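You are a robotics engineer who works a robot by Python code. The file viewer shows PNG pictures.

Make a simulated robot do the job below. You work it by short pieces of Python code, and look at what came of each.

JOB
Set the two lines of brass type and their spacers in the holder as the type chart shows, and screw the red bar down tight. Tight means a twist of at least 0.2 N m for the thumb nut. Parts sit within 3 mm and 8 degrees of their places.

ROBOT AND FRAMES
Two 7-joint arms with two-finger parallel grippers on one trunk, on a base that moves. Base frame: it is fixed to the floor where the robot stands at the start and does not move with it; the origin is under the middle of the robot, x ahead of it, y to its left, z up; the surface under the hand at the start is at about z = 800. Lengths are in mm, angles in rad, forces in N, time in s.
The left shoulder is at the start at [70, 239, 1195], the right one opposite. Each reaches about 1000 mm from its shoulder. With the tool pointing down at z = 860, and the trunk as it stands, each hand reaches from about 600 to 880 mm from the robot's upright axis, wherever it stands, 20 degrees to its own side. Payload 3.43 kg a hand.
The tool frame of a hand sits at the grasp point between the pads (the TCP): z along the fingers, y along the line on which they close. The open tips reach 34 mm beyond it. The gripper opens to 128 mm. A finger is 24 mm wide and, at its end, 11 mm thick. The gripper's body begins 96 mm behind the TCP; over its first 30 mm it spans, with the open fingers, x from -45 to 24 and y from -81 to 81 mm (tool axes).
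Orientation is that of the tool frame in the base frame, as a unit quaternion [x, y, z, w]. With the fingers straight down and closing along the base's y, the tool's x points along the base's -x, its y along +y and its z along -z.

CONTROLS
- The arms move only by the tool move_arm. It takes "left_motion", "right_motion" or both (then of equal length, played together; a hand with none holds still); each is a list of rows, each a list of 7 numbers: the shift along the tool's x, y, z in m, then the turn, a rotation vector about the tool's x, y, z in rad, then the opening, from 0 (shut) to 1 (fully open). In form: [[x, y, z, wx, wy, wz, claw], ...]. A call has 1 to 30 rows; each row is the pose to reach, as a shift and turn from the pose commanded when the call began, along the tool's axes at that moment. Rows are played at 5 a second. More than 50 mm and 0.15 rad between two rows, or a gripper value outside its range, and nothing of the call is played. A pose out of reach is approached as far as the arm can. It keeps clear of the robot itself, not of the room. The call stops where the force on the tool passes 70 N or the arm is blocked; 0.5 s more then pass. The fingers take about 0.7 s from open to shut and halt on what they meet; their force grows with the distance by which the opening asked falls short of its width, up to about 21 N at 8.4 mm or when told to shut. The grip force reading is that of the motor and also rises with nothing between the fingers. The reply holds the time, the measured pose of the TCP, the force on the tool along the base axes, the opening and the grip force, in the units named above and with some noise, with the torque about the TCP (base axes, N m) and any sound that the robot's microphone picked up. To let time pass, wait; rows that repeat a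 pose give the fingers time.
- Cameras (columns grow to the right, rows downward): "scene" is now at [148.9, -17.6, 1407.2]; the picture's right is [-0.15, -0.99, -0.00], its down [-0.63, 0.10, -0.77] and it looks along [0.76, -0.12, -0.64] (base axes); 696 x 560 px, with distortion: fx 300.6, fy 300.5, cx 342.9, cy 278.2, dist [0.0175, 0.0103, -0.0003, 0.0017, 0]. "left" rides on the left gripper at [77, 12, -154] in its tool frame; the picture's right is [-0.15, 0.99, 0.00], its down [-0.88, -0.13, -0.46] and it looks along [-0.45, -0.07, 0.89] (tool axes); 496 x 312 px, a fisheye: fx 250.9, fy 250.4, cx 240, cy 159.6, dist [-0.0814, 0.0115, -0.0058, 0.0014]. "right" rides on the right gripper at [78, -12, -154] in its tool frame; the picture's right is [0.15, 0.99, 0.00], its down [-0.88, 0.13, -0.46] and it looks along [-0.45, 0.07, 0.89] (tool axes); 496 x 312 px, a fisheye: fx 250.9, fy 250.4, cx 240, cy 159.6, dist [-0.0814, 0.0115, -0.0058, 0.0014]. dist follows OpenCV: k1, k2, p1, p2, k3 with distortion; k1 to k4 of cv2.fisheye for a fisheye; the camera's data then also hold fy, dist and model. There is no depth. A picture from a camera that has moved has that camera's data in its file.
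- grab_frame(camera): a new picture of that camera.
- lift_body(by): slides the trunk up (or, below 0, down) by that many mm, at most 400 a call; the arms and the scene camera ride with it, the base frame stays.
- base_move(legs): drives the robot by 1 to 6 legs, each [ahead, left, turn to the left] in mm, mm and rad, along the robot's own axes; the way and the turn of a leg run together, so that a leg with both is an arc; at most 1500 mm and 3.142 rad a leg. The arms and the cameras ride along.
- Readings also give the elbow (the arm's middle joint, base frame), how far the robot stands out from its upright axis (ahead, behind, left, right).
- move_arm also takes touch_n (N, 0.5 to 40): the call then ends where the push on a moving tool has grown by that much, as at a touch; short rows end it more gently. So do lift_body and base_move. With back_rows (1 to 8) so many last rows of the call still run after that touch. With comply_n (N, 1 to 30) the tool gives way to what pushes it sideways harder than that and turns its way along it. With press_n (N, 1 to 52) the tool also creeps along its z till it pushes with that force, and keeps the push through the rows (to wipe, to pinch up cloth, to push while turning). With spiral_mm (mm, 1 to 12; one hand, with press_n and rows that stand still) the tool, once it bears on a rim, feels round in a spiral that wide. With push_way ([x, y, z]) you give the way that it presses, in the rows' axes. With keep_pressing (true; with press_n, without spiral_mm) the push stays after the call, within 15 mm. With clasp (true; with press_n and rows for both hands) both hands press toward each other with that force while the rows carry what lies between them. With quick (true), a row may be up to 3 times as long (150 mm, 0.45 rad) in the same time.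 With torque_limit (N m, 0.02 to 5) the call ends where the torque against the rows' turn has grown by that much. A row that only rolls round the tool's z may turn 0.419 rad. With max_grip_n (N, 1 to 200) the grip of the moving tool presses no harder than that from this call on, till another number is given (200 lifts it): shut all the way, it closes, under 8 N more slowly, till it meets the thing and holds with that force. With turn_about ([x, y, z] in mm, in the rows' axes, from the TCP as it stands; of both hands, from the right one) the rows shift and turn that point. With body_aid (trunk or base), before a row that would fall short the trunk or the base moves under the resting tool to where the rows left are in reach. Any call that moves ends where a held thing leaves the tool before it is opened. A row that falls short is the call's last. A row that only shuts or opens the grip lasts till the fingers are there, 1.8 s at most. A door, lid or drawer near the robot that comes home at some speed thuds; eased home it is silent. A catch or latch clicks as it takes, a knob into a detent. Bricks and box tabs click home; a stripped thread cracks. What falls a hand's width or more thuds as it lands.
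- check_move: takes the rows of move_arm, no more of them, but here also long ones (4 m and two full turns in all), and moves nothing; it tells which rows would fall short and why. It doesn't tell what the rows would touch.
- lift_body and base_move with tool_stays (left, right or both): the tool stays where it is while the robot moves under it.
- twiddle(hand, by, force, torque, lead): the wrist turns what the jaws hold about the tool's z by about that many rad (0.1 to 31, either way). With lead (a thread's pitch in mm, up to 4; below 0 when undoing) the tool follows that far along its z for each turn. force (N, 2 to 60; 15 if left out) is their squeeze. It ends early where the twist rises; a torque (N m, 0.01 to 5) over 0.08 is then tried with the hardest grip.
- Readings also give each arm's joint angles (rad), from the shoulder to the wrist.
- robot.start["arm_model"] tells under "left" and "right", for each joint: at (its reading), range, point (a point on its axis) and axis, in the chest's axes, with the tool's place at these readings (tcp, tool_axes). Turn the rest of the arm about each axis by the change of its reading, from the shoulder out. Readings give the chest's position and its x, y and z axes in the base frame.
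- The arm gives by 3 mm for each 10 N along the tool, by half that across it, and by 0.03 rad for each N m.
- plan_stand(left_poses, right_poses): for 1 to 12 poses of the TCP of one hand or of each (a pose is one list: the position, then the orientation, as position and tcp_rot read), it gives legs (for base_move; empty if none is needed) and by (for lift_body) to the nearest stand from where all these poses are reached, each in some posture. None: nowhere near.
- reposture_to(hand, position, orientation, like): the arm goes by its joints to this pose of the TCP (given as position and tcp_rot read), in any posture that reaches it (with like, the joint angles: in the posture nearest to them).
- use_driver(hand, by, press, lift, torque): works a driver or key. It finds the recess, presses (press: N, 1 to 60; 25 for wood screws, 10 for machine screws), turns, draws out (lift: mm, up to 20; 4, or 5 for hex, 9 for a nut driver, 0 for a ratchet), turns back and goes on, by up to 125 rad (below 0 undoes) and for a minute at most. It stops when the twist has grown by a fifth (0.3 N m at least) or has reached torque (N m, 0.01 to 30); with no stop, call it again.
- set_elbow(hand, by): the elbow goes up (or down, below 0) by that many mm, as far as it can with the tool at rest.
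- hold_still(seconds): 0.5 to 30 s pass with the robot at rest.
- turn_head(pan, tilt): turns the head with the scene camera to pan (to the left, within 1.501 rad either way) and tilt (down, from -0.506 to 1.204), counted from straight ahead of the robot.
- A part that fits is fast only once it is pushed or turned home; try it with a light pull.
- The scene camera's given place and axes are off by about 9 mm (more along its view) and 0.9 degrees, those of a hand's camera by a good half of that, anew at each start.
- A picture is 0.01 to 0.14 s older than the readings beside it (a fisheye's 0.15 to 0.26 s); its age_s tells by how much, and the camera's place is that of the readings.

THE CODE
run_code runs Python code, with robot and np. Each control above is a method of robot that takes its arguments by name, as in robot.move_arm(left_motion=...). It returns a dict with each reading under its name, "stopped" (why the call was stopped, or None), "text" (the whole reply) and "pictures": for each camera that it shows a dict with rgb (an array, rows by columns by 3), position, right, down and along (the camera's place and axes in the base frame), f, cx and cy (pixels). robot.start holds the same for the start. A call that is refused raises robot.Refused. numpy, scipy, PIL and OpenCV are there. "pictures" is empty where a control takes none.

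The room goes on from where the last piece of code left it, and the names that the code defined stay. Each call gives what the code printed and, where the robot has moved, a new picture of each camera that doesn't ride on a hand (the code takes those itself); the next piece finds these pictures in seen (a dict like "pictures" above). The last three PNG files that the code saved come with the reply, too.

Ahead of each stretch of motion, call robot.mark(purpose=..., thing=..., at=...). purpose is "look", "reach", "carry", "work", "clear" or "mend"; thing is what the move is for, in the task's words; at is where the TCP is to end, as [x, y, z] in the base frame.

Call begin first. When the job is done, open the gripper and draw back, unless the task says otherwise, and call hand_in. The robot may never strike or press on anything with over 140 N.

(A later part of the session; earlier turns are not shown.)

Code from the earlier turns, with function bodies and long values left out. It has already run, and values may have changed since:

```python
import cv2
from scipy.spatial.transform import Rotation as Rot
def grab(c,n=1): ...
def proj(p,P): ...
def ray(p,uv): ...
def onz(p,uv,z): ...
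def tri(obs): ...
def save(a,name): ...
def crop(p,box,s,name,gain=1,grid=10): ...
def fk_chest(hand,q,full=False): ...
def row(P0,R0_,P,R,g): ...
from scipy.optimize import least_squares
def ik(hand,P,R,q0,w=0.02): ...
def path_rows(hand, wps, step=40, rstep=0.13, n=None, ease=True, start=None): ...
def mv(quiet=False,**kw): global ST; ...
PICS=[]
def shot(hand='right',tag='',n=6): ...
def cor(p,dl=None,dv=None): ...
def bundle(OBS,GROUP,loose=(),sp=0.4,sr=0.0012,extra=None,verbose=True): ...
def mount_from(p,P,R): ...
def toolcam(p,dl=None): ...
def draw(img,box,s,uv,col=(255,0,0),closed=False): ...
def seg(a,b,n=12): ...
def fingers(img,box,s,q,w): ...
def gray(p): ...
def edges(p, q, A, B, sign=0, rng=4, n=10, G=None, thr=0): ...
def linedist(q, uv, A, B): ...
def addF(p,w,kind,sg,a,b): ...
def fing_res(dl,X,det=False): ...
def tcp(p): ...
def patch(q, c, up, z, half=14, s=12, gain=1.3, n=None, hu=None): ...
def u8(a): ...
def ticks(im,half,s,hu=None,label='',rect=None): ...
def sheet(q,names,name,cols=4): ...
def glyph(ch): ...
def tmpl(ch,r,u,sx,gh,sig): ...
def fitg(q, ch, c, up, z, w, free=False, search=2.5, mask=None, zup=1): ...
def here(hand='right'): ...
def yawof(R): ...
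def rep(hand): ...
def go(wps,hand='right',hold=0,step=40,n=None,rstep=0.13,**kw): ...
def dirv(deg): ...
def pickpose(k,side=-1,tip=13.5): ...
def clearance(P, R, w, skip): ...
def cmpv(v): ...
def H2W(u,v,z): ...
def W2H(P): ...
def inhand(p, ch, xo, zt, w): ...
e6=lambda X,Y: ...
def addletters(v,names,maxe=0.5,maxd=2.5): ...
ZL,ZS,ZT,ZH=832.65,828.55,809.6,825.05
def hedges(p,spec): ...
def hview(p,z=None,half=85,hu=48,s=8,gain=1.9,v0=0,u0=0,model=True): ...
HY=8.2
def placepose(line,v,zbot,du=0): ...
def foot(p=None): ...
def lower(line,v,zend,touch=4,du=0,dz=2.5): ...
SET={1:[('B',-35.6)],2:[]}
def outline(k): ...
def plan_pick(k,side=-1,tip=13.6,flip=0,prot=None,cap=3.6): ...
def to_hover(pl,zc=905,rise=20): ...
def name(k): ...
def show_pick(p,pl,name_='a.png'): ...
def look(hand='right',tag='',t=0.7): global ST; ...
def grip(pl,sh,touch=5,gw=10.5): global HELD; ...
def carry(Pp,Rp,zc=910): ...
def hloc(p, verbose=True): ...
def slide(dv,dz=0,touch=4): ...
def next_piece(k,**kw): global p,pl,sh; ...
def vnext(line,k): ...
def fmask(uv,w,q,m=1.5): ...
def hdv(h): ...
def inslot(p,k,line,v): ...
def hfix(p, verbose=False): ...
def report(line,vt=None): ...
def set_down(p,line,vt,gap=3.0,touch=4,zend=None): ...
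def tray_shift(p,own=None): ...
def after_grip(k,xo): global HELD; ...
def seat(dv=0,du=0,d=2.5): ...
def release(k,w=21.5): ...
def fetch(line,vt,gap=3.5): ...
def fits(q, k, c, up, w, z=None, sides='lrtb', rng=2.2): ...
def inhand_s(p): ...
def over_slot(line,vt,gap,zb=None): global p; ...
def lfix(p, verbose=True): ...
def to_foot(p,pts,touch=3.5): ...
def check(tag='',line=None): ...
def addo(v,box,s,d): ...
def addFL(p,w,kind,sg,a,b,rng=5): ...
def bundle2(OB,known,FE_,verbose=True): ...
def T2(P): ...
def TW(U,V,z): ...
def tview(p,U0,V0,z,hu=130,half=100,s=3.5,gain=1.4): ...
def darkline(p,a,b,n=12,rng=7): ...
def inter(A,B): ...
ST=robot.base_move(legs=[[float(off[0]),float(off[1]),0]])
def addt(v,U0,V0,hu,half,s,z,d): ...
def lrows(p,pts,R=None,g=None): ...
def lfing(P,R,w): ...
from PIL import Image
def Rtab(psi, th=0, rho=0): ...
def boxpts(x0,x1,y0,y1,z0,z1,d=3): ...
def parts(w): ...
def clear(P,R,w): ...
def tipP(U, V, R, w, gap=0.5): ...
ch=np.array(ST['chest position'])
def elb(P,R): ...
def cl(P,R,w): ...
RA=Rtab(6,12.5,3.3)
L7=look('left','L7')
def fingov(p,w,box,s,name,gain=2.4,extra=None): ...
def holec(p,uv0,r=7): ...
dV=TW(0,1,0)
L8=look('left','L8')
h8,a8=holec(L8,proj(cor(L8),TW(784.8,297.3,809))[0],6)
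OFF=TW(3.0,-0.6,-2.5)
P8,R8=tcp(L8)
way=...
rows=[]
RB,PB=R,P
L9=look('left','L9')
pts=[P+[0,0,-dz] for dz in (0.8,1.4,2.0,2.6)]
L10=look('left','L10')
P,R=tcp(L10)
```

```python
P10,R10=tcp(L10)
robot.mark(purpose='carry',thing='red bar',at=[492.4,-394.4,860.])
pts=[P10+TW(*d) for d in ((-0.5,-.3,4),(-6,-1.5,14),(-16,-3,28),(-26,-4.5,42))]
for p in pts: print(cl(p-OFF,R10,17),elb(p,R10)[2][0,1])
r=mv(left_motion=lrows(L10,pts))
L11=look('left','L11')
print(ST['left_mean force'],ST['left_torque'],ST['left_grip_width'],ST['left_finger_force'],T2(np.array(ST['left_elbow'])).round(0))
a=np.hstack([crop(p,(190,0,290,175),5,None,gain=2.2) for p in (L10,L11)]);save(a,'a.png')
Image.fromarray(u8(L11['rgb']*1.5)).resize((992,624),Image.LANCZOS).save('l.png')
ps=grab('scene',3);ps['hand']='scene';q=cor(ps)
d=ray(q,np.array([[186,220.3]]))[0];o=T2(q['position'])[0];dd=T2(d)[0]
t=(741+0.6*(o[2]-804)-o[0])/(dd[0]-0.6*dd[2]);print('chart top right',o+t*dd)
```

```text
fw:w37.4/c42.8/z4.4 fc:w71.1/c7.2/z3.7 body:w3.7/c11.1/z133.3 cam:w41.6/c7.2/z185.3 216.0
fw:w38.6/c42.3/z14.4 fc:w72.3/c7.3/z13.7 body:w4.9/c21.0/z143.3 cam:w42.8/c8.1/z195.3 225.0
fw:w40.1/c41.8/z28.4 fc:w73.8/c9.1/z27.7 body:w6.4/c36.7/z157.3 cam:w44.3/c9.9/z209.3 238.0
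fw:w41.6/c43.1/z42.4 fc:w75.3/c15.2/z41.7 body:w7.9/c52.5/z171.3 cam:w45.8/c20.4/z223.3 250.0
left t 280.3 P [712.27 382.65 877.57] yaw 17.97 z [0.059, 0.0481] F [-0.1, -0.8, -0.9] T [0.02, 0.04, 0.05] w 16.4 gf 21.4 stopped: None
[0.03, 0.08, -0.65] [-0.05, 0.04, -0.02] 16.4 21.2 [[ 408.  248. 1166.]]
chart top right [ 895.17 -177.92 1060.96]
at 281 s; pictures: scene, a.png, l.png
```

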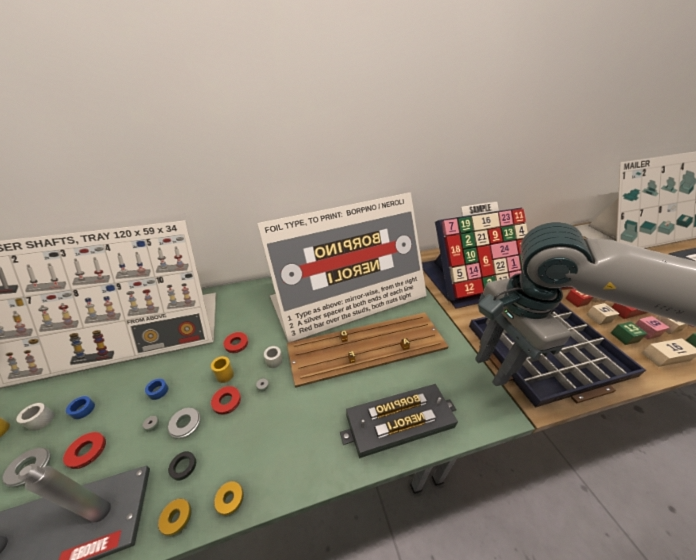

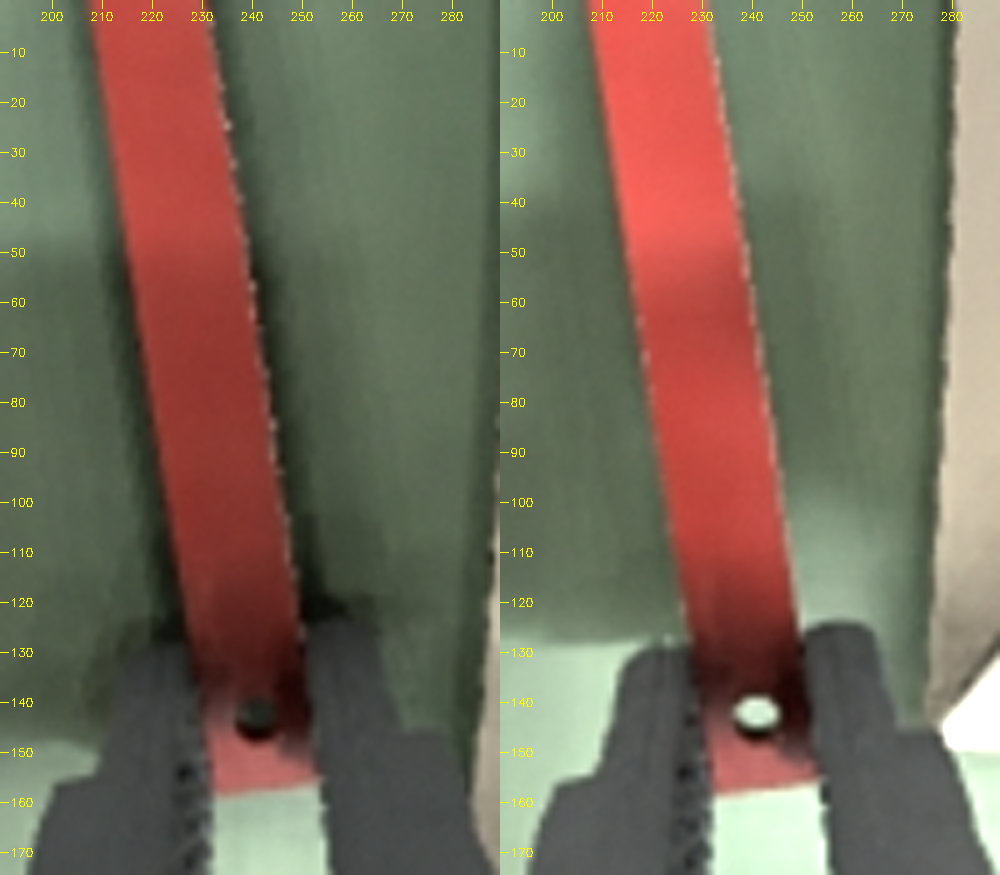

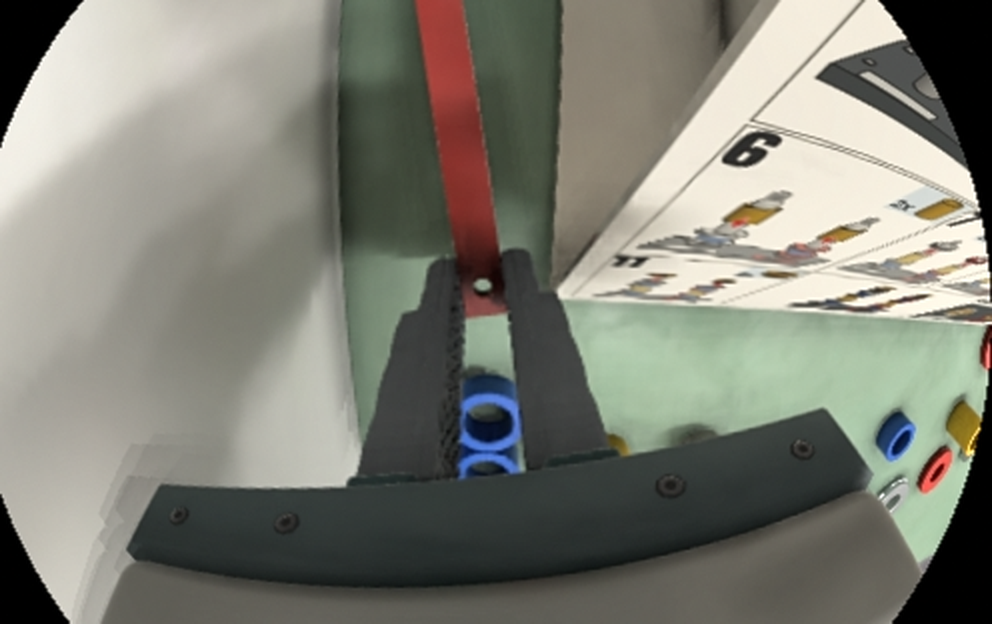

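```python
def baredges(p,A,B,nrm,hw=8.5,rng=2.5,n=24):
    q=cor(p);G=p['rgb'][...,0]-p['rgb'][...,1];out=[]
    for sg in(-1,1):
        out.append(edges(p,q,A+sg*hw*nrm,B+sg*hw*nrm,rng=rng,n=n,G=G))
    return out
zt=801+5.5
q=cor(L10);hl,_=holec(L10,(240.8,143),6);Hn=onz(q,[hl],zt)[0]
d=dirv(18);nr=dirv(108)
E=baredges(L10,Hn+22*d,Hn+108*d,nr)
for e in E:
    X=onz(q,e,zt)-Hn;k=np.polyfit(X@d,X@nr,1);print('L10',round(k[1],2),round(np.degrees(k[0]),2),len(e))
P11,R11=tcp(L11);q=cor(L11);Hn1=P11+R11@R10.T@(Hn-P10)
E=baredges(L11,Hn1+22*d,Hn1+108*d,nr)
for e in E:
    X=onz(q,e,Hn1[2])-Hn1;k=np.polyfit(X@d,X@nr,1);print('L11',round(k[1],2),round(np.degrees(k[0]),2),len(e))
HB=R10.T@(Hn-P10);print('hole top in tool',HB.round(2))
DB=R10.T@dirv(18.0);NB=R10.T@np.array([0,0,1.]);print(DB.round(4),NB.round(4))
def Rbar(yaw): return Rot.from_euler('z',yaw-18.0,degrees=True).as_matrix()@R10
def barpose(Hpos,yaw):
    R=Rbar(yaw);return Hpos-R@HB,R
studL=H2W(0,79.6,0)
wp=[(TW(757,275,960),18),(TW(755,270,1062),18),(TW(751,245,1098),15),(TW(738,165,1100),2),(TW(685,30,1080),-24),(TW(570,-215,1000),-55),(studL+[0,0,868],HY-90)]
wps=[(*barpose(h,y),0) for h,y in wp]
rows=path_rows('left',wps,step=46,start=(P11,R11));print(len(rows))
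qq=np.array(ST['left_joint angles'])
for rw in rows:
    P=P11+R11@np.array(rw[:3])*1000;R=R11@Rot.from_rotvec(rw[3:6]).as_matrix()
    qq,e,m=ik('left',P-ch,R,qq);pts=fk_chest('left',qq,True)[2]
    B=T2(np.array([P+R@(HB+s*DB) for s in np.linspace(-12,172,24)]))
    dU=(741+0.6*(B[:,2]-5-804)-B[:,0])*.857;c=np.maximum.reduce([dU,B[:,1]-9-246,B[:,2]-5-1065]).min()
    print(B[1].round(0),B[-1].round(0),'chart',round(c),'wall',round(348-B[:,1].max()-9),clear(P,R,17)['body'][0],'elbow',T2(pts[3]+ch).round(0)[0],round(m,2))
print(robot.check_move(left_motion=rows)['text'][:300] if len(rows)<=30 else '')
```

```text
L10 -7.75 -0.57 24
L10 9.41 -0.66 24
L11 -7.64 -0.55 24
L11 9.24 -0.47 24
hole top in tool [-1.48  0.72 29.38]
[1.   0.   0.07] [ 0.07 -0.03 -1.  ]
27
[755. 276. 877.] [929. 306. 877.] chart 23 wall 33 9.2 elbow [ 408.  253. 1182.] 0.62
[754. 276. 909.] [928. 306. 909.] chart 25 wall 33 9.8 elbow [ 405.  256. 1199.] 0.58
[753. 275. 943.] [927. 305. 943.] chart 27 wall 34 10.7 elbow [ 403.  257. 1216.] 0.53
[753. 274. 979.] [926. 304. 979.] chart 30 wall 35 11.8 elbow [ 402.  257. 1235.] 0.48
[ 752.  273. 1018.] [ 925.  302. 1018.] chart 31 wall 37 13.1 elbow [ 402.  254. 1256.] 0.43
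[ 751.  270. 1057.] [ 925.  300. 1057.] chart 33 wall 39 15.7 elbow [ 404.  249. 1278.] 0.38
[ 748.  251. 1095.] [ 923.  273. 1095.] chart 25 wall 66 35.4 elbow [ 402.  244. 1300.] 0.34
[ 742.  214. 1099.] [ 918.  217. 1099.] chart 29 wall 122 74.1 elbow [ 398.  246. 1305.] 0.34
[ 734.  167. 1100.] [ 909.  150. 1100.] chart 30 wall 171 118.1 elbow [ 397.  245. 1308.] 0.35
[ 724.  128. 1098.] [ 895.   87. 1098.] chart 28 wall 210 155.7 elbow [ 397.  245. 1310.] 0.37
[ 708.   90. 1092.] [ 873.   28. 1092.] chart 32 wall 246 192.1 elbow [ 397.  245. 1309.] 0.38
[ 691.   52. 1084.] [ 846.  -31. 1084.] chart 52 wall 283 229.1 elbow [ 399.  244. 1308.] 0.41
[ 673.   12. 1076.] [ 818.  -88. 1076.] chart 71 wall 322 269.2 elbow [ 406.  238. 1308.] 0.43
[ 655.  -29. 1065.] [ 790. -142. 1065.] chart 90 wall 362 311.1 elbow [ 417.  228. 1308.] 0.46
[ 637.  -70. 1053.] [ 761. -195. 1053.] chart 109 wall 403 354.0 elbow [ 431.  214. 1307.] 0.49
[ 617. -111. 1039.] [ 730. -247. 1039.] chart 128 wall 444 397.1 elbow [ 449.  196. 1306.] 0.53
[ 598. -151. 1024.] [ 698. -296. 1024.] chart 147 wall 484 439.7 elbow [ 468.  173. 1303.] 0.48
[ 579. -190. 1009.] [ 666. -343. 1009.] chart 167 wall 522 481.2 elbow [ 488.  147. 1299.] 0.43
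[ 560. -227.  994.] [ 635. -386.  994.] chart 186 wall 559 520.7 elbow [ 506.  117. 1294.] 0.4
[ 542. -262.  978.] [ 607. -426.  978.] chart 202 wall 593 558.4 elbow [ 523.   84. 1287.] 0.38
[ 524. -295.  962.] [ 578. -463.  962.] chart 218 wall 627 594.6 elbow [ 538.   49. 1278.] 0.38
[ 507. -327.  946.] [ 551. -497.  946.] chart 233 wall 658 629.0 elbow [ 549.   14. 1268.] 0.38
[ 490. -357.  929.] [ 525. -529.  929.] chart 247 wall 688 661.6 elbow [ 557.  -21. 1256.] 0.39
[ 474. -385.  913.] [ 499. -559.  913.] chart 261 wall 716 692.4 elbow [ 562.  -54. 1243.] 0.41
[ 459. -411.  898.] [ 475. -586.  898.] chart 273 wall 742 721.1 elbow [ 563.  -85. 1228.] 0.44
[ 445. -435.  882.] [ 452. -610.  882.] chart 285 wall 766 747.8 elbow [ 563. -114. 1213.] 0.47
[ 431. -457.  868.] [ 431. -633.  868.] chart 296 wall 788 772.5 elbow [ 560. -139. 1196.] 0.48
every row is in reach
at 281 s; pictures: scene
```

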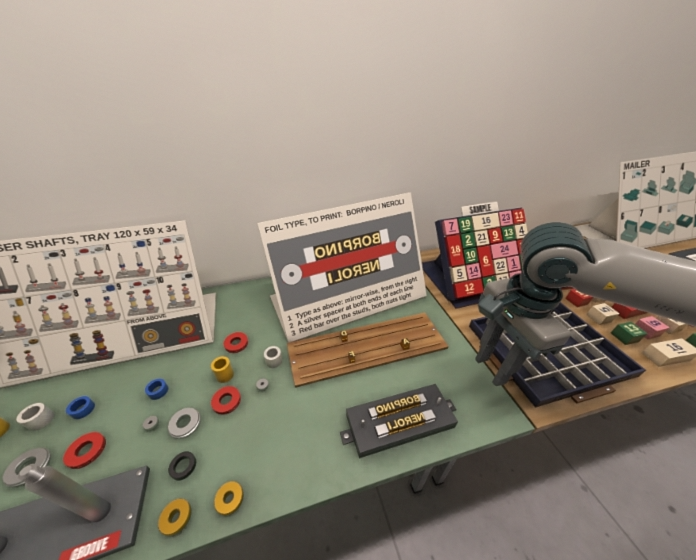

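```python
r=mv(left_motion=rows)
L12=look('left','L12',t=0.9);R12=shot('right','R12',n=6)
print(ST['left_mean force'],ST['left_grip_width'],ST['left_elbow'],ST['left_joint angles'])
Image.fromarray(u8(L12['rgb']*1.3)).resize((992,624),Image.LANCZOS).save('l.png')
Image.fromarray(u8(R12['rgb']*1.3)).resize((992,624),Image.LANCZOS).save('r.png')
```

```text
left t 287.6 P [ 496.99 -396.07  895.75] yaw -81.83 z [0.0358, -0.0694] F [-0.3, 0.3, -0.7] T [0.04, 0.02, 0.0] w 16.4 gf 21.5 stopped: None
[-0.02, 0.06, -0.73] 16.4 [570.6, -52.4, 1155.2] [1.468, 0.098, -1.667, 2.018, -1.773, 1.47, 0.508]
at 288 s; pictures: scene, l.png, r.png
```

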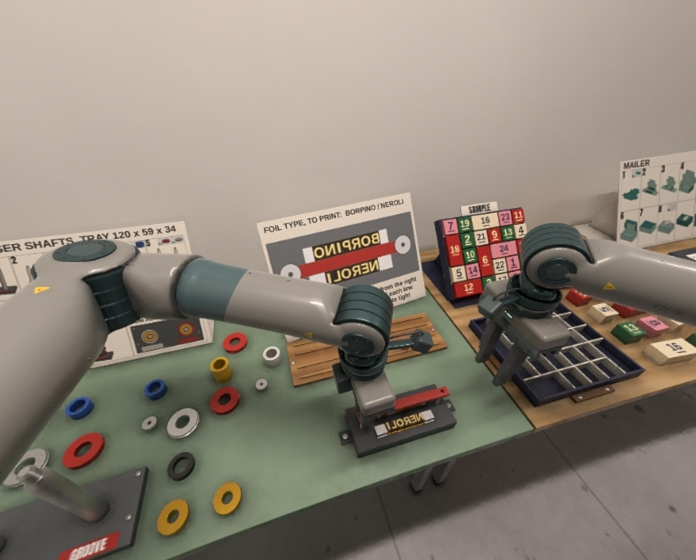

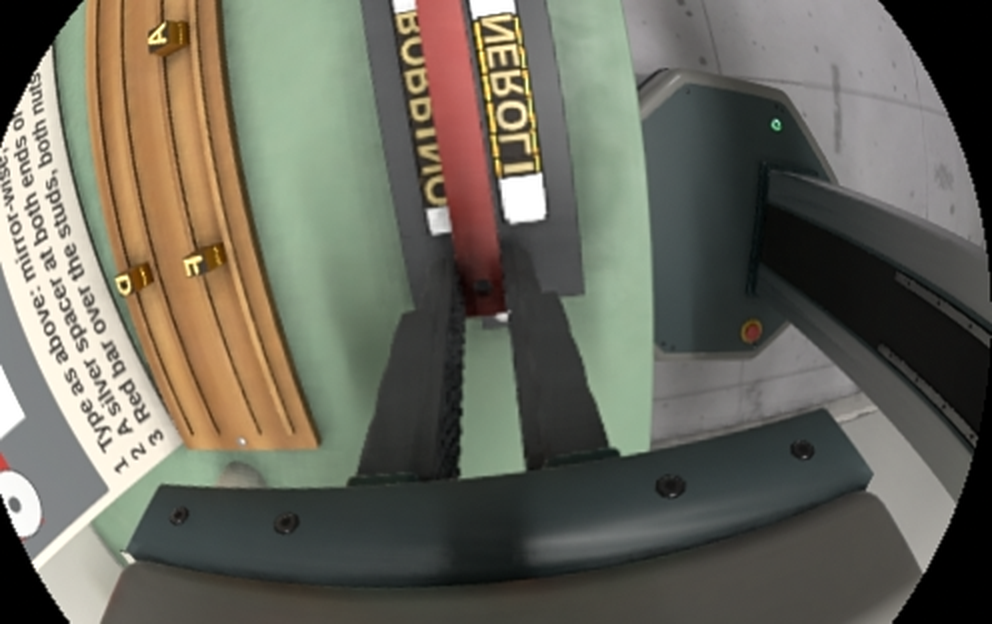

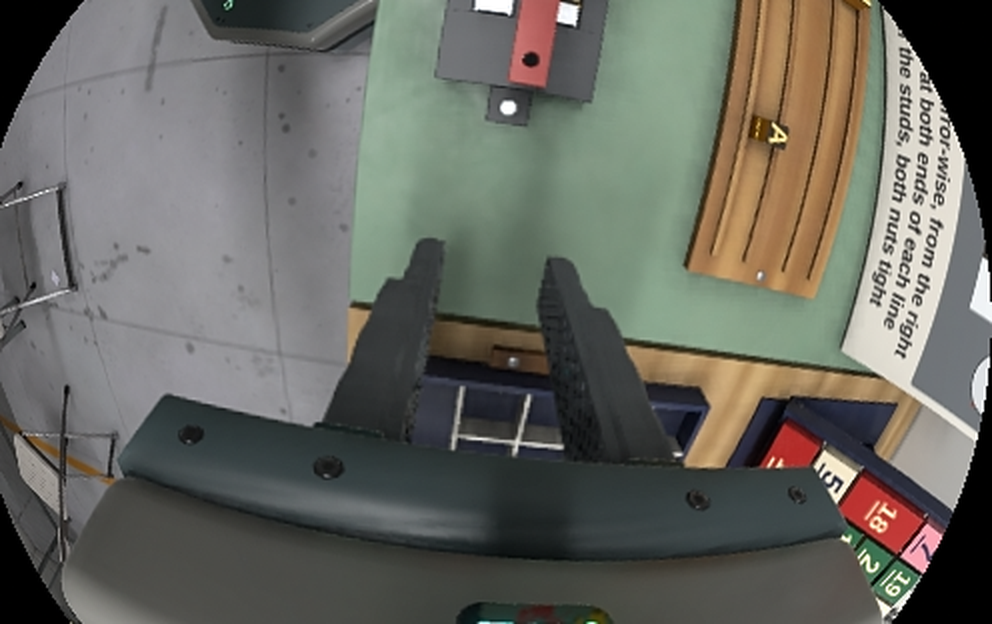

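```python
def hfix2(p,segs,verbose=True,prior=(2,2,1.0,.5)):
    p=dict(p);tq=toolcam(p);w=p['st'][p['hand']+'_grip_width'];rgb=p['rgb'];Gg=rgb[...,1]-.5*(rgb[...,0]+rgb[...,2])+.3*gray(p)
    red=cv2.dilate(((rgb[...,0]>1.5*rgb[...,1]+5)&(rgb[...,0]>1.5*rgb[...,2])&(rgb[...,1]<1.25*rgb[...,2]+4)).astype(np.uint8),np.ones((7,7)))>0
    tot=np.zeros(4)
    for it in range(3):
        q=cor(p);E=[]
        for nm,A,B,n in segs:
            A=H2W(*A,ZH);B=H2W(*B,ZH)
            e=edges(p,q,A,B,rng=(5,2.5,2)[it],n=n,G=Gg,thr=1.2);e=e[(e[:,1]>4)&(e[:,0]>4)&(e[:,0]<490)]
            if len(e): e=e[fmask(e,w,tq)]
            if len(e): e=e[~red[e[:,1].round().astype(int),e[:,0].round().astype(int)]]
            if len(e)>2: E.append((nm,A,B,e))
        def mod(x):
            Rz=Rot.from_rotvec([0,0,x[3]/100]).as_matrix();qq=dict(p);Pt=tcp(p)[0]
            qq['position']=Pt+Rz@(p['position']-Pt)+x[0]*dirv(HY)+x[1]*dirv(HY+90)+[0,0,x[2]]
            for k in ('right','down','along'): qq[k]=Rz@p[k]
            return qq
        def res(x,det=False):
            qq=cor(mod(x));D=[linedist(qq,e,A,B) for nm,A,B,e in E]
            if det: return {E[i][0]:(round(float(np.median(d)),2),round(float(np.std(d)),2),len(d)) for i,d in enumerate(D)}
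            return np.r_[np.concatenate(D)/.35,(x+tot)/np.array(prior)]
        s=least_squares(res,np.zeros(4),loss='soft_l1');det=res(s.x,True);p=mod(s.x);tot+=s.x
    if verbose: print('fix',tot.round(2),det)
    return p
SEGL=[('N',(-41.7,-70),(-41.7,96),50),('F',(41.7,-70),(41.7,96),50),('L',(-39,99.2),(-20,99.2),10),('L2',(25,99.2),(39,99.2),8)]
SEGR=[('N',(-41.7,-96),(-41.7,-40),24),('F',(41.7,-96),(41.7,-40),24),('R',(-39,-99.2),(-14,-99.2),12),('R2',(14,-99.2),(39,-99.2),12)]
L12f=hfix2(L12,SEGL);R12f=hfix2(R12,SEGR)
def ov(p,box,s,name,curves,gain=1.8):
    q=cor(p);a=crop(p,box,s,None,gain=gain)
    for X,c in curves:
        uv=(proj(q,X)-np.array(box[:2])+.5)*s;cv2.polylines(a,[(uv*16).round().astype(np.int32)],False,c,1,cv2.LINE_AA,4)
    if name: save(a,name)
    return a
def circ(C,r): t=np.linspace(0,2*np.pi,40);return C+r*np.c_[np.cos(t),np.sin(t),0*t]
def hold_curves():
    c=[(-41.7,-99.2),(41.7,-99.2),(41.7,99.2),(-41.7,99.2),(-41.7,-99.2)]
    o=[(np.vstack([seg(H2W(*c[i],ZH),H2W(*c[i+1],ZH),20) for i in range(4)]),(0,255,255))]
    for v in(79.6,-79.6): o+=[(circ(H2W(0,v,847.3),2.5),(0,255,0))]
    return o
ov(R12f,(205,0,315,75),9,'a.png',hold_curves());ov(L12f,(170,0,310,175),6,'b.png',hold_curves(),gain=2.0)
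ps=grab('scene',8);ps['hand']='scene';S12=ps
ov(ps,(335,370,470,465),8,'c.png',hold_curves(),gain=1.6);
```

```text
fix [-1.45  0.   -1.78  0.4 ] {'N': (0.01, 0.19, 40), 'F': (-0.0, 0.09, 40)}
fix [ 1.25  2.06 -1.03  0.26] {'N': (-0.04, 0.19, 16), 'F': (0.01, 0.11, 23), 'R': (-0.09, 0.31, 12), 'R2': (0.25, 0.56, 11)}
at 288 s; pictures: a.png, b.png, c.png
```

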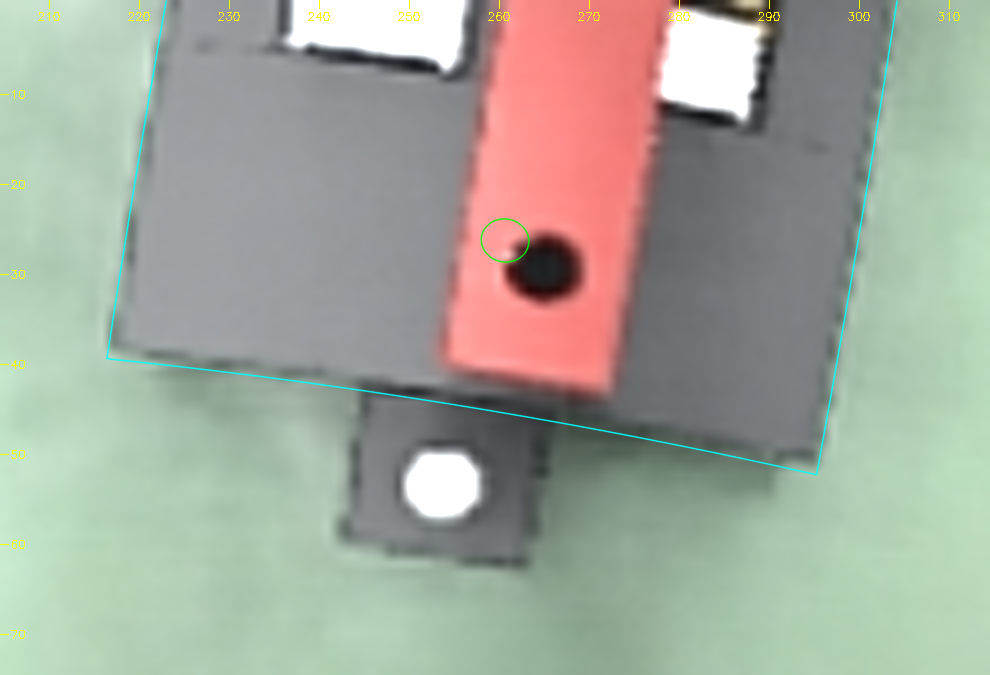

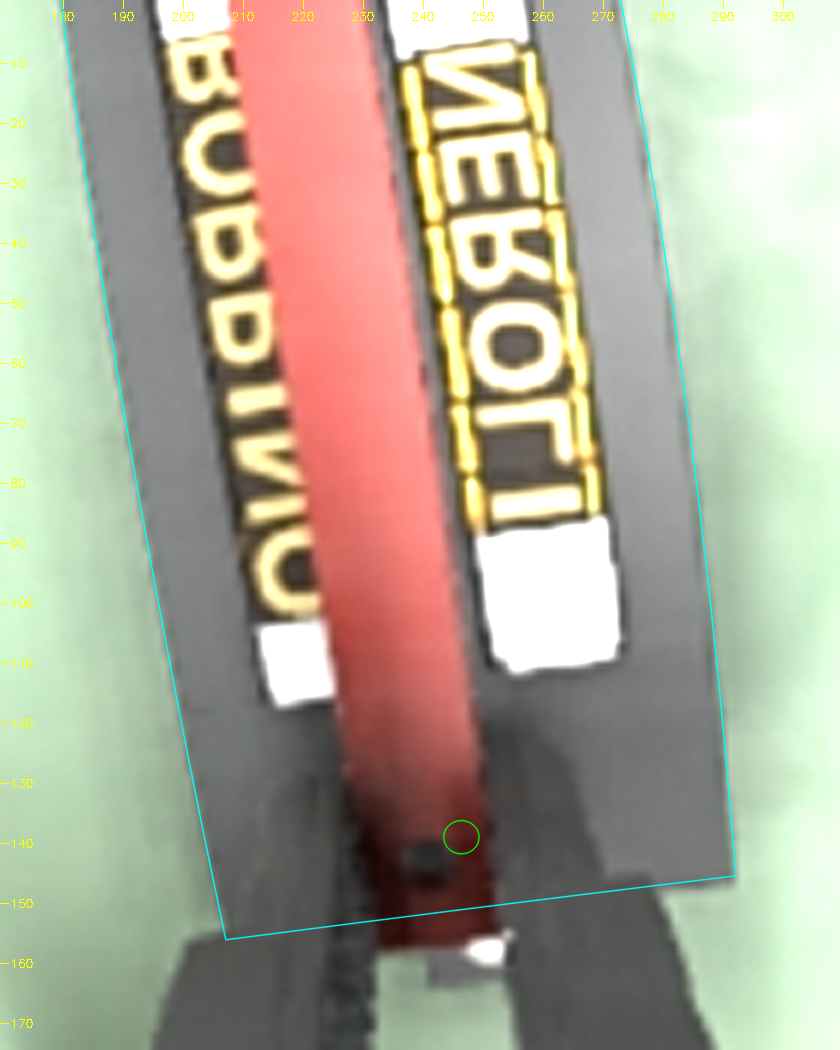

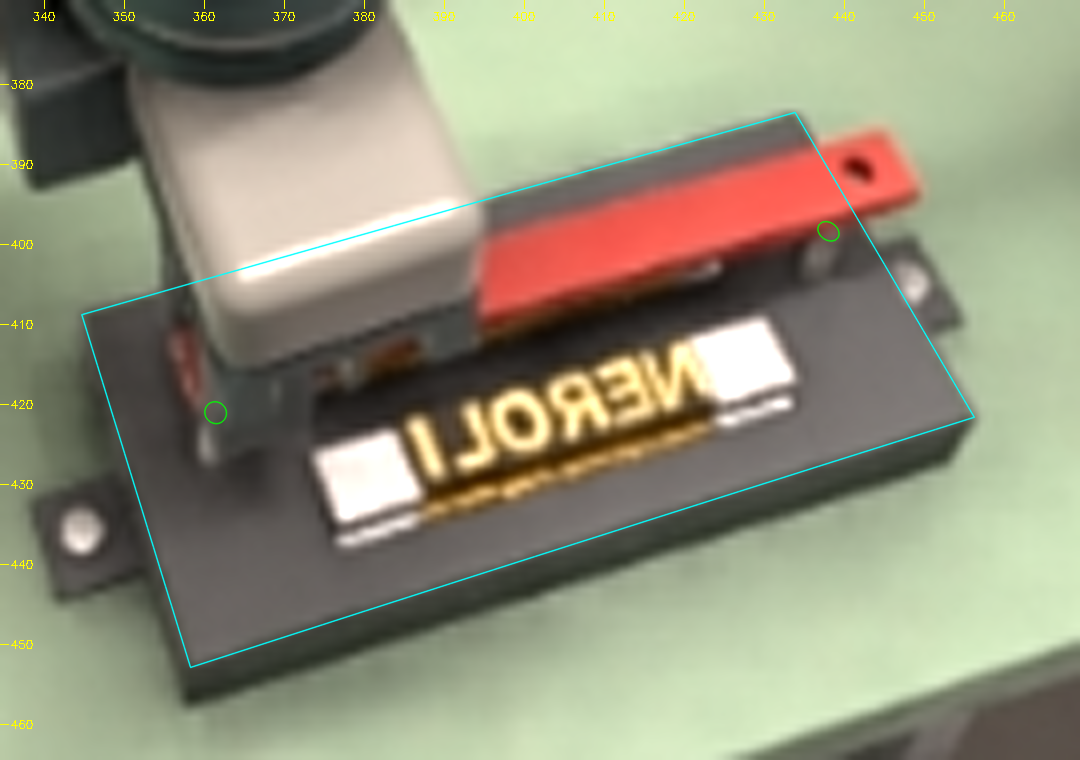

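```python
print([(p['tag'],p['hand']) for p in PICS[-22:]])
Rprev=[p for p in PICS if p['hand']=='right'][-2]
print(Rprev['tag'],Rprev['position']-R12['position'])
a=np.hstack([ov(Rprev,(235,0,290,65),9,None,hold_curves(),gain=1.6),ov(R12,(235,0,290,65),9,None,hold_curves(),gain=1.6)]);save(a,'a.png')
def blob(p,uv0,r,bright=True,ch=1):
    G=p['rgb'][...,ch];x,y=map(int,np.round(uv0));R_=int(r)+1;g=G[y-R_:y+R_+1,x-R_:x+R_+1]
    Y,X=np.mgrid[y-R_:y+R_+1,x-R_:x+R_+1];rr=np.hypot(X-uv0[0],Y-uv0[1]);m=rr<r
    bg=np.median(g[m&(rr>r-1.3)]);pk=np.percentile(g[m],92 if bright else 8)
    w=np.clip(((g-bg)/(pk-bg)-.25)/.5,0,1)*m
    return np.array([(w*X).sum(),(w*Y).sum()])/w.sum(),w.sum()
for p in(Rprev,R12): 
    b=blob(p,(253.7,53.3),7);print(b,W2H(onz(cor(p),[b[0]],809)[0]).round(2))
hr=blob(R12,(265,29.3),6.5,False,0);hs=blob(S12,(441.6,390.4),3.2,False,0);print(hr,hs)
```

```text
[('Sw1 over slot', 'right'), ('Sw1 pushed', 'right'), ('Sw1 down', 'right'), ('hover Sn2', 'right'), ('hover Sn2 b', 'right'), ('Sn2 over slot', 'right'), ('Sn2 pushed', 'right'), ('Sn2 down', 'right'), ('lines set', 'right'), ('left rest', 'left'), ('on the way to the bar', 'left'), ('over bar', 'left'), ('over gap', 'left'), ('over gap again', 'left'), ('L6', 'left'), ('L7', 'left'), ('L8', 'left'), ('L9', 'left'), ('L10', 'left'), ('L11', 'left'), ('L12', 'left'), ('R12', 'right')]
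lines set [-23.1 169.7   1.1]
(array([252.14,  50.9 ]), np.float32(56.13794)) [-2.31 61.62]
(array([253.61,  53.39]), np.float32(39.791996)) [  -1.48 -112.05]
(array([265.06,  29.39]), np.float32(48.233078)) (array([441.83, 390.63]), np.float32(8.015663))
at 288 s; pictures: a.png
```

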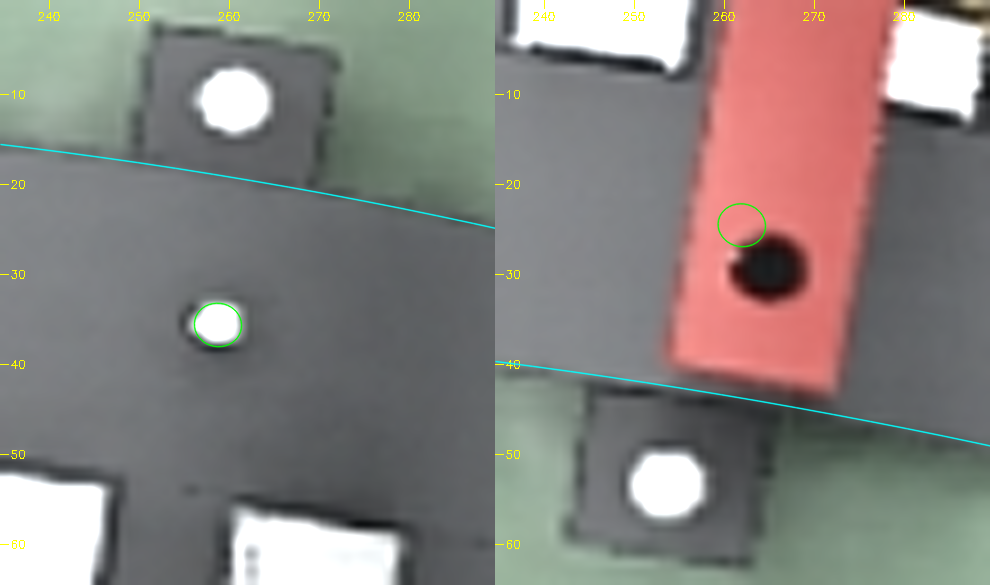

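```python
b=blob(Rprev,(260.5,10.7),7);s_=blob(Rprev,(258.7,35.5),4.5)
for z in(808,811): print('left bolt',W2H(onz(cor(Rprev),[b[0]],z)[0]).round(2),'stud',W2H(onz(cor(Rprev),[s_[0]],847.3)[0]).round(2))
def shiftp(p,du,dv,dz=0):
    p=dict(p);p['position']=p['position']+du*dirv(HY)+dv*dirv(HY+90)+[0,0,dz];return p
R12g=shiftp(R12f,0,-1.6)
br=blob(R12,(253.7,53.3),7)[0]
for z in(808,811): print('right bolt',W2H(onz(cor(R12g),[br],z)[0]).round(2))
X,e=tri([(cor(R12g),hr[0]),(cor(S12),hs[0])]);print('far hole',W2H(X).round(2),X[2].round(2),e)
for z in(862,864,866,868): print(z,W2H(onz(cor(R12g),[hr[0]],z)[0]).round(2))
# bar edges, right camera
def barfit(p,z0,z1,v0,v1,u0=0,rng=4,n=24):
    q=cor(p);G=p['rgb'][...,0]-p['rgb'][...,1];o=[]
    for sg in(-1,1):
        e=edges(p,q,H2W(u0+sg*8.5,v0,z0),H2W(u0+sg*8.5,v1,z1),rng=rng,n=n,G=G,thr=3)
        e=e[e[:,1]>2]
        X=np.array([W2H(x) for x in onz(q,e,(z0+z1)/2)]);o.append(X[:,:2])
    return o
for z in(864,868):
    o=barfit(R12g,z,z,-88,-58);print('R',z,[np.median(x[:,0]).round(2) for x in o])
Pl,Rl=tcp(L12f);Hl=Pl+Rl@HB;print('near hole by model',W2H(Hl).round(2),Hl[2].round(2))
o=barfit(L12f,Hl[2],Hl[2],58,-28)
K=[np.polyfit(x[:,1],x[:,0],1) for x in o];print([(np.polyval(k,79.6).round(2),np.polyval(k,-79.6).round(2)) for k in K],np.polyval(np.mean(K,0),[79.6,-79.6]))
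# left end of holder in left picture
q=cor(L12f);e=edges(L12,q,H2W(-40,99.2,ZH),H2W(-31,99.2,ZH),rng=3,n=8,G=gray(L12));print('L edge v',np.round([W2H(x)[1] for x in onz(q,e,ZH)],1))
e=edges(L12,q,Hl+12*dirv(HY+90)-5*dirv(HY),Hl+12*dirv(HY+90)+6*dirv(HY),rng=3,n=8,G=gray(L12));print('bar end v',np.round([W2H(x)[1] for x in onz(q,e,Hl[2])],1))
```

```text
left bolt [ -0.33 111.48] stud [-0.02 79.7 ]
left bolt [ -0.47 111.06] stud [-0.02 79.7 ]
right bolt [  -0.39 -111.59]
right bolt [  -0.53 -111.46]
far hole [  3.13 -85.08] 867.81 [array([-0.,  0.]), array([-0., -0.])]
862 [  3.6  -84.68]
864 [  3.45 -84.81]
866 [  3.3  -84.94]
868 [  3.15 -85.07]
R 864 [np.float64(-5.26), np.float64(11.77)]
R 868 [np.float64(-5.4), np.float64(11.37)]
near hole by model [ 2.94 77.05] 864.37
Traceback (most recent call last):
  File "code118", line 21, in <module>
    o=barfit(L12f,Hl[2],Hl[2],58,-28)
  File "code118", line 16, in barfit
    X=np.array([W2H(x) for x in onz(q,e,(z0+z1)/2)]);o.append(X[:,:2])
                                ~~~^^^^^^^^^^^^^^^
  File "code2", line 33, in onz
    d=ray(p,uv); t=(z-p['position'][2])/d[:,2]; return p['position']+d*t[:,None]
  File "code2", line 30, in ray
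    n=n.reshape(-1,2); d=np.c_[n,np.ones(len(n))]@Rof(p).T
      ^^^^^^^^^
AttributeError: 'NoneType' object has no attribute 'reshape'
at 288 s; pictures: none, as the robot has not moved
```

```python
def barfit(p,z0,z1,v0,v1,u0=0,rng=4,n=24):
    q=cor(p);G=p['rgb'][...,0]-p['rgb'][...,1];o=[]
    for sg in(-1,1):
        e=edges(p,q,H2W(u0+sg*8.5,v0,z0),H2W(u0+sg*8.5,v1,z1),rng=rng,n=n,G=G,thr=3)
        e=e[e[:,1]>2]
        X=np.array([W2H(x) for x in onz(q,e,(z0+z1)/2)]) if len(e) else np.zeros((0,3));o.append(X[:,:2])
    return o
o=barfit(L12f,Hl[2],Hl[2],55,-28,u0=2.8,rng=3)
K=[np.polyfit(x[:,1],x[:,0],1) for x in o];print([(np.polyval(k,79.6).round(2),np.polyval(k,-79.6).round(2)) for k in K],np.polyval(np.mean(K,0),[79.6,-79.6]))
q=cor(L12f);e=edges(L12,q,H2W(-40,99.2,ZH),H2W(-31,99.2,ZH),rng=3,n=8,G=gray(L12));print('L edge v',np.round([W2H(x)[1] for x in onz(q,e,ZH)],1))
e=edges(L12,q,Hl+12*dirv(HY+90)+1*dirv(HY),Hl+12*dirv(HY+90)+7*dirv(HY),rng=3,n=8,G=gray(L12));print('bar end v',np.round([W2H(x)[1] for x in onz(q,e,Hl[2])],1))
q=cor(R12g);G=R12['rgb'][...,0]-R12['rgb'][...,1];e=edges(R12,q,H2W(-3,-97,867),H2W(9,-97,867),rng=3,n=8,G=G);print('far end v',np.round([W2H(x)[1] for x in onz(q,e,867)],1))
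save(hview(L12f,z=836.4,half=75,hu=45,s=7,gain=1.3,v0=25,model=False),'a.png')
print({k:round(v,1) if np.isscalar(v) else v for k,v in SET.items()} if isinstance(SET,dict) else SET)
```

```text
[(np.float64(-4.68), np.float64(-5.15)), (np.float64(12.13), np.float64(11.85))] [3.72 3.35]
L edge v [100.7 100.9 101.  100.9 100.8 100.6 100.5 100.4]
bar end v [89.  88.9 88.8 88.7 88.6 88.6 88.6 88.7]
far end v [-96.9 -96.9 -97.  -97.  -96.9 -96.9 -96.9 -97. ]
{1: [('B', -40.900000000000006), ('Ob', -26.599999999999998), ('R2', -11.600000000000001), ('P', 1.0), ('I1', 11.600000000000001), ('N1', 23.2), ('Oa', 37.9)], 2: [('N2', -30.4), ('E', -17.3), ('R1', -3.9), ('Oc', 10.0), ('L', 22.6), ('I2', 33.2)]}
at 288 s; pictures: a.png
```

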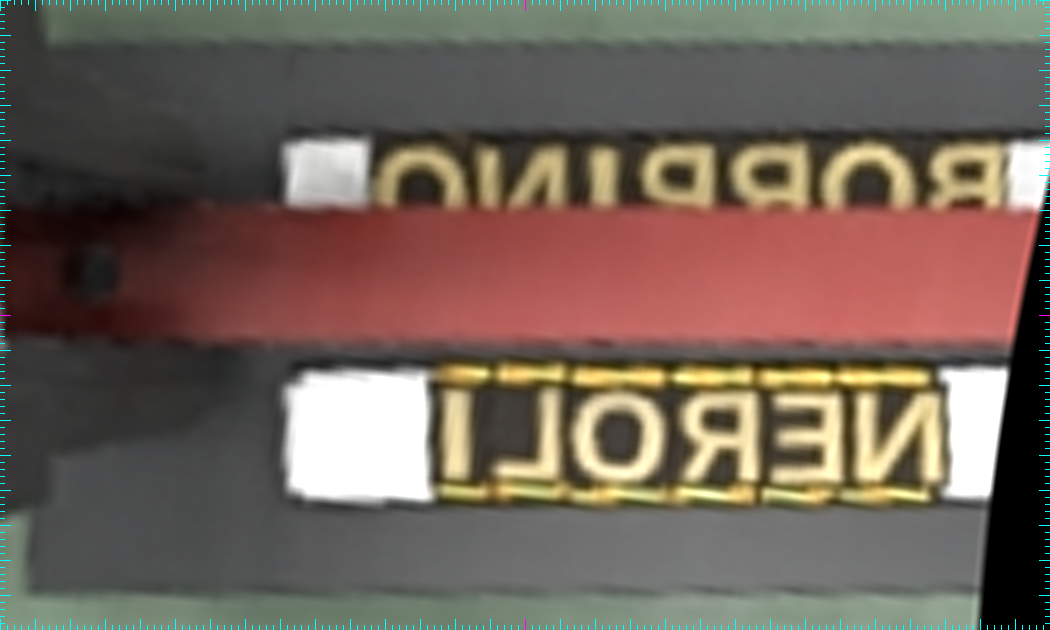

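```python
def barrows(p,steps,g=0):
    # steps: (du,dv,dz,dyaw,dpitch) of the near hole, from the picture's pose; dpitch>0 raises the far end
    P,R=tcp(p);Hh=P+R@HB;rows=[]
    for du,dv,dz,dy,dp in steps:
        Rn=Rot.from_rotvec([0,0,dy]).as_matrix()@Rot.from_rotvec(-dp*dirv(HY)).as_matrix()@R
        rows.append(row(P,R,Hh+du*dirv(HY)+dv*dirv(HY+90)+[0,0,dz]-Rn@HB,Rn,g))
    return rows
print((Rot.from_rotvec(-.1*dirv(HY)).as_matrix()@dirv(HY-90)).round(3))
r=mv(left_motion=barrows(L12,[(-2.2,3,-3,.0015,0),(-3.5,4.7,-6.5,.0028,0),(-3.7,4.9,-8.4,.0028,0)]))
def barmeas(tag,zg,ug=0,show=True):
    global Lb,Rb,Sb,Lbf,Rbf
    Lb=look('left','L'+tag);Rb=shot('right','R'+tag,n=6);Sb=grab('scene',8);Sb['hand']='scene'
    return barcalc(zg,ug,show)
def barcalc(zg,ug=0,show=True):
    global Lbf,Rbf
    Lbf=hfix2(Lb,SEGL[:2]);Rbf=hfix2(Rb,SEGR[:2])
    q=cor(Rbf);br=blob(Rb,proj(q,H2W(-.4,-111.3,809.5))[0],7)[0];x=W2H(onz(q,[br],809.5)[0]);Rbf=shiftp(Rbf,0,-111.3-x[1]);print('bolt',x.round(2))
    q=cor(Lbf);e=edges(Lb,q,H2W(-40,99.2,ZH),H2W(-31,99.2,ZH),rng=4,n=8,G=gray(Lb));v=np.median([W2H(x)[1] for x in onz(q,e,ZH)]);Lbf=shiftp(Lbf,0,99.2-v);print('L edge',round(v,2))
    Pl,Rl=tcp(Lbf);Hl=Pl+Rl@HB;print('near hole by model',W2H(Hl).round(2),Hl[2].round(2))
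    o=barfit(Lbf,Hl[2],Hl[2],58,-20,u0=ug,rng=3.5);K=[np.polyfit(x[:,1],x[:,0],1) for x in o]
    print('L: u near/far',np.polyval(np.mean(K,0),[79.6,-79.6]).round(2),'width',np.polyval(K[1]-K[0],[58,-20]).round(2))
    q=cor(Lbf);e=edges(Lb,q,Hl+12*dirv(HY+90)+1*dirv(HY),Hl+12*dirv(HY+90)+7*dirv(HY),rng=3,n=8,G=gray(Lb));print('near hole v from end',np.median([W2H(x)[1] for x in onz(q,e,Hl[2])]).round(2)-12)
    o=barfit(Rbf,zg,zg,-88,-58,u0=ug);um=[np.median(x[:,0]) for x in o];print('R: u far',np.mean(um).round(2),'width',round(um[1]-um[0],2))
    q=cor(Rbf);G=Rb['rgb'][...,0]-Rb['rgb'][...,1];e=edges(Rb,q,H2W(ug-6,-92,zg),H2W(ug+6,-92,zg),rng=4,n=8,G=G);print('far hole v from end',np.median([W2H(x)[1] for x in onz(q,e,zg)]).round(2)+12)
    if show:
        a=ov(Rbf,(230,0,295,65),9,None,hold_curves()[1:],gain=1.3);b=ov(Lbf,(210,110,275,175),9,None,hold_curves()[1:],gain=2.6);save(np.hstack([a,b]),'a.png')
        ov(Sb,(335,370,470,465),8,'c.png',[],gain=1.6)
barmeas('13',858)
print(ST['left_mean force'])
```

```text
[ 0.14 -0.98  0.1 ]
left t 289.4 P [ 491.05 -390.21  886.4 ] yaw -81.90 z [0.0356, -0.0672] F [0.3, -0.1, -1.5] T [0.06, 0.0, 0.0] w 16.4 gf 20.8 stopped: None
fix [-0.32  0.   -0.81  0.53] {'N': (0.0, 0.22, 38), 'F': (0.0, 0.1, 41)}
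fix [ 0.89 -0.   -1.05 -0.07] {'N': (0.01, 0.19, 15), 'F': (0.0, 0.11, 22)}
bolt [  -0.56 -111.95]
L edge 101.82
near hole by model [-1.14 80.85] 856.16
L: u near/far [-0.23 -1.14] width [16.75 17.59]
near hole v from end 80.59
R: u far -0.81 width 16.63
far hole v from end -79.12
[0.14, 0.03, -0.81]
at 290 s; pictures: scene, a.png, c.png
```

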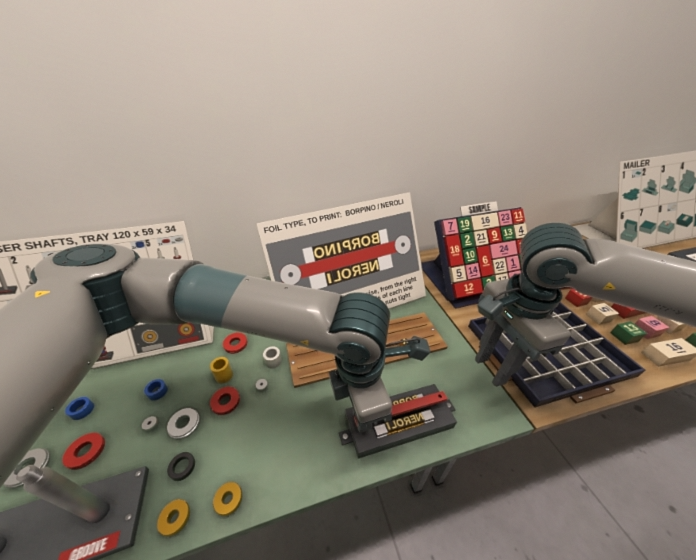

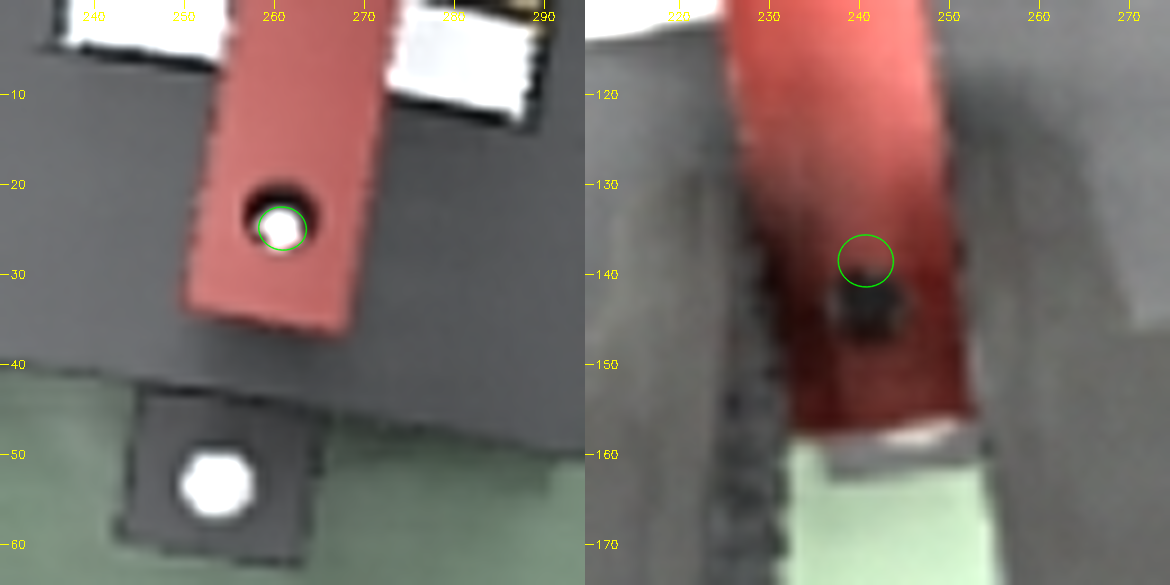

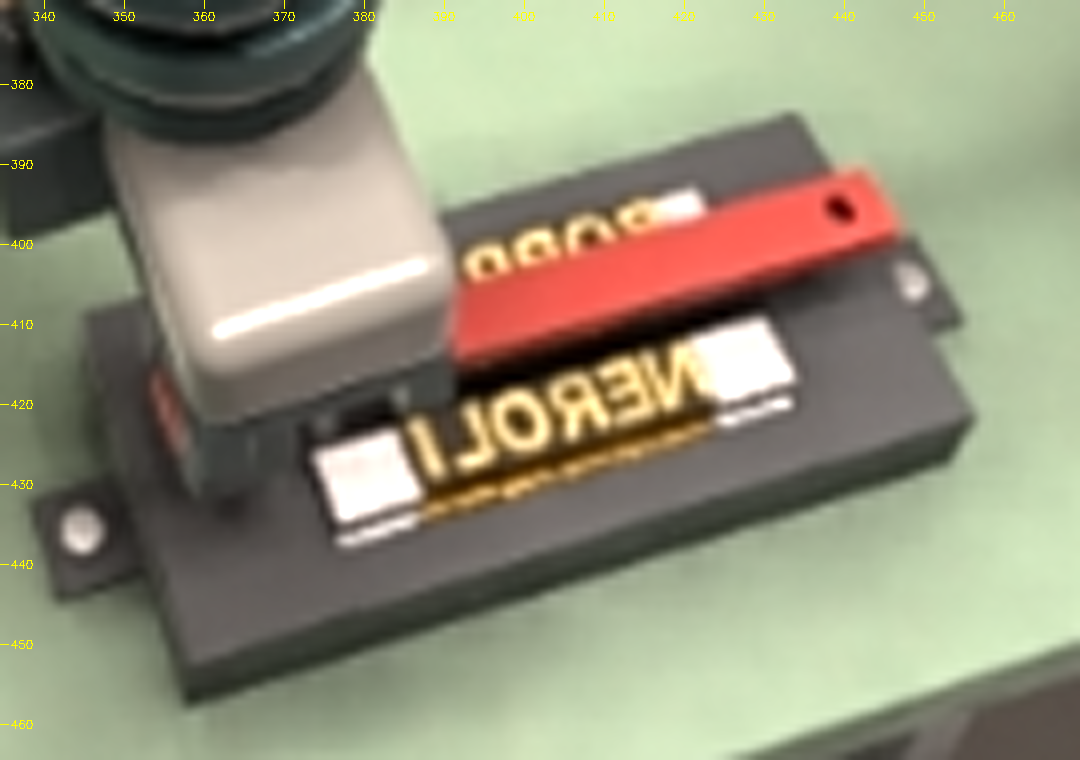

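```python
hr=blob(Rb,(260.7,23.7),6.5,False,0)[0];hs=blob(Sb,(439.6,395.7),3.2,False,0)[0]
X,e=tri([(cor(Rbf),np.array([260.7,23.6])),(cor(Sb),hs)]);print('far hole',W2H(X).round(2),X[2].round(2))
r=mv(left_motion=barrows(Lb,[(.3,-.7,dz,.0015,0) for dz in(-1.5,-3,-4.5,-6,-7.5,-9)]),touch_n=2.0)
barmeas('14',849)
print(ST['left_mean force'],ST['left_torque'])
```

```text
far hole [ -1.09 -79.46] 859.35
left t 291.7 P [ 492.4  -391.68  878.93] yaw -81.43 z [0.0368, -0.0651] F [1.2, 0.1, -0.9] T [0.07, -0.01, -0.02] w 16.4 gf 20.7 stopped: None
fix [-1.94 -0.   -1.95  0.58] {'N': (0.01, 0.22, 38), 'F': (-0.0, 0.1, 40)}
fix [ 0.89  0.   -0.85 -0.07] {'N': (-0.01, 0.18, 15), 'F': (0.0, 0.11, 22)}
bolt [  -0.61 -111.96]
L edge 101.23
near hole by model [-1.51 79.91] 847.43
L: u near/far [-0.61  0.11] width [16.68 17.41]
near hole v from end 79.65
R: u far 0.21 width 16.67
far hole v from end -80.2
[1.07, 0.26, -0.43] [0.09, -0.01, 0.01]
at 292 s; pictures: scene, a.png, c.png
```

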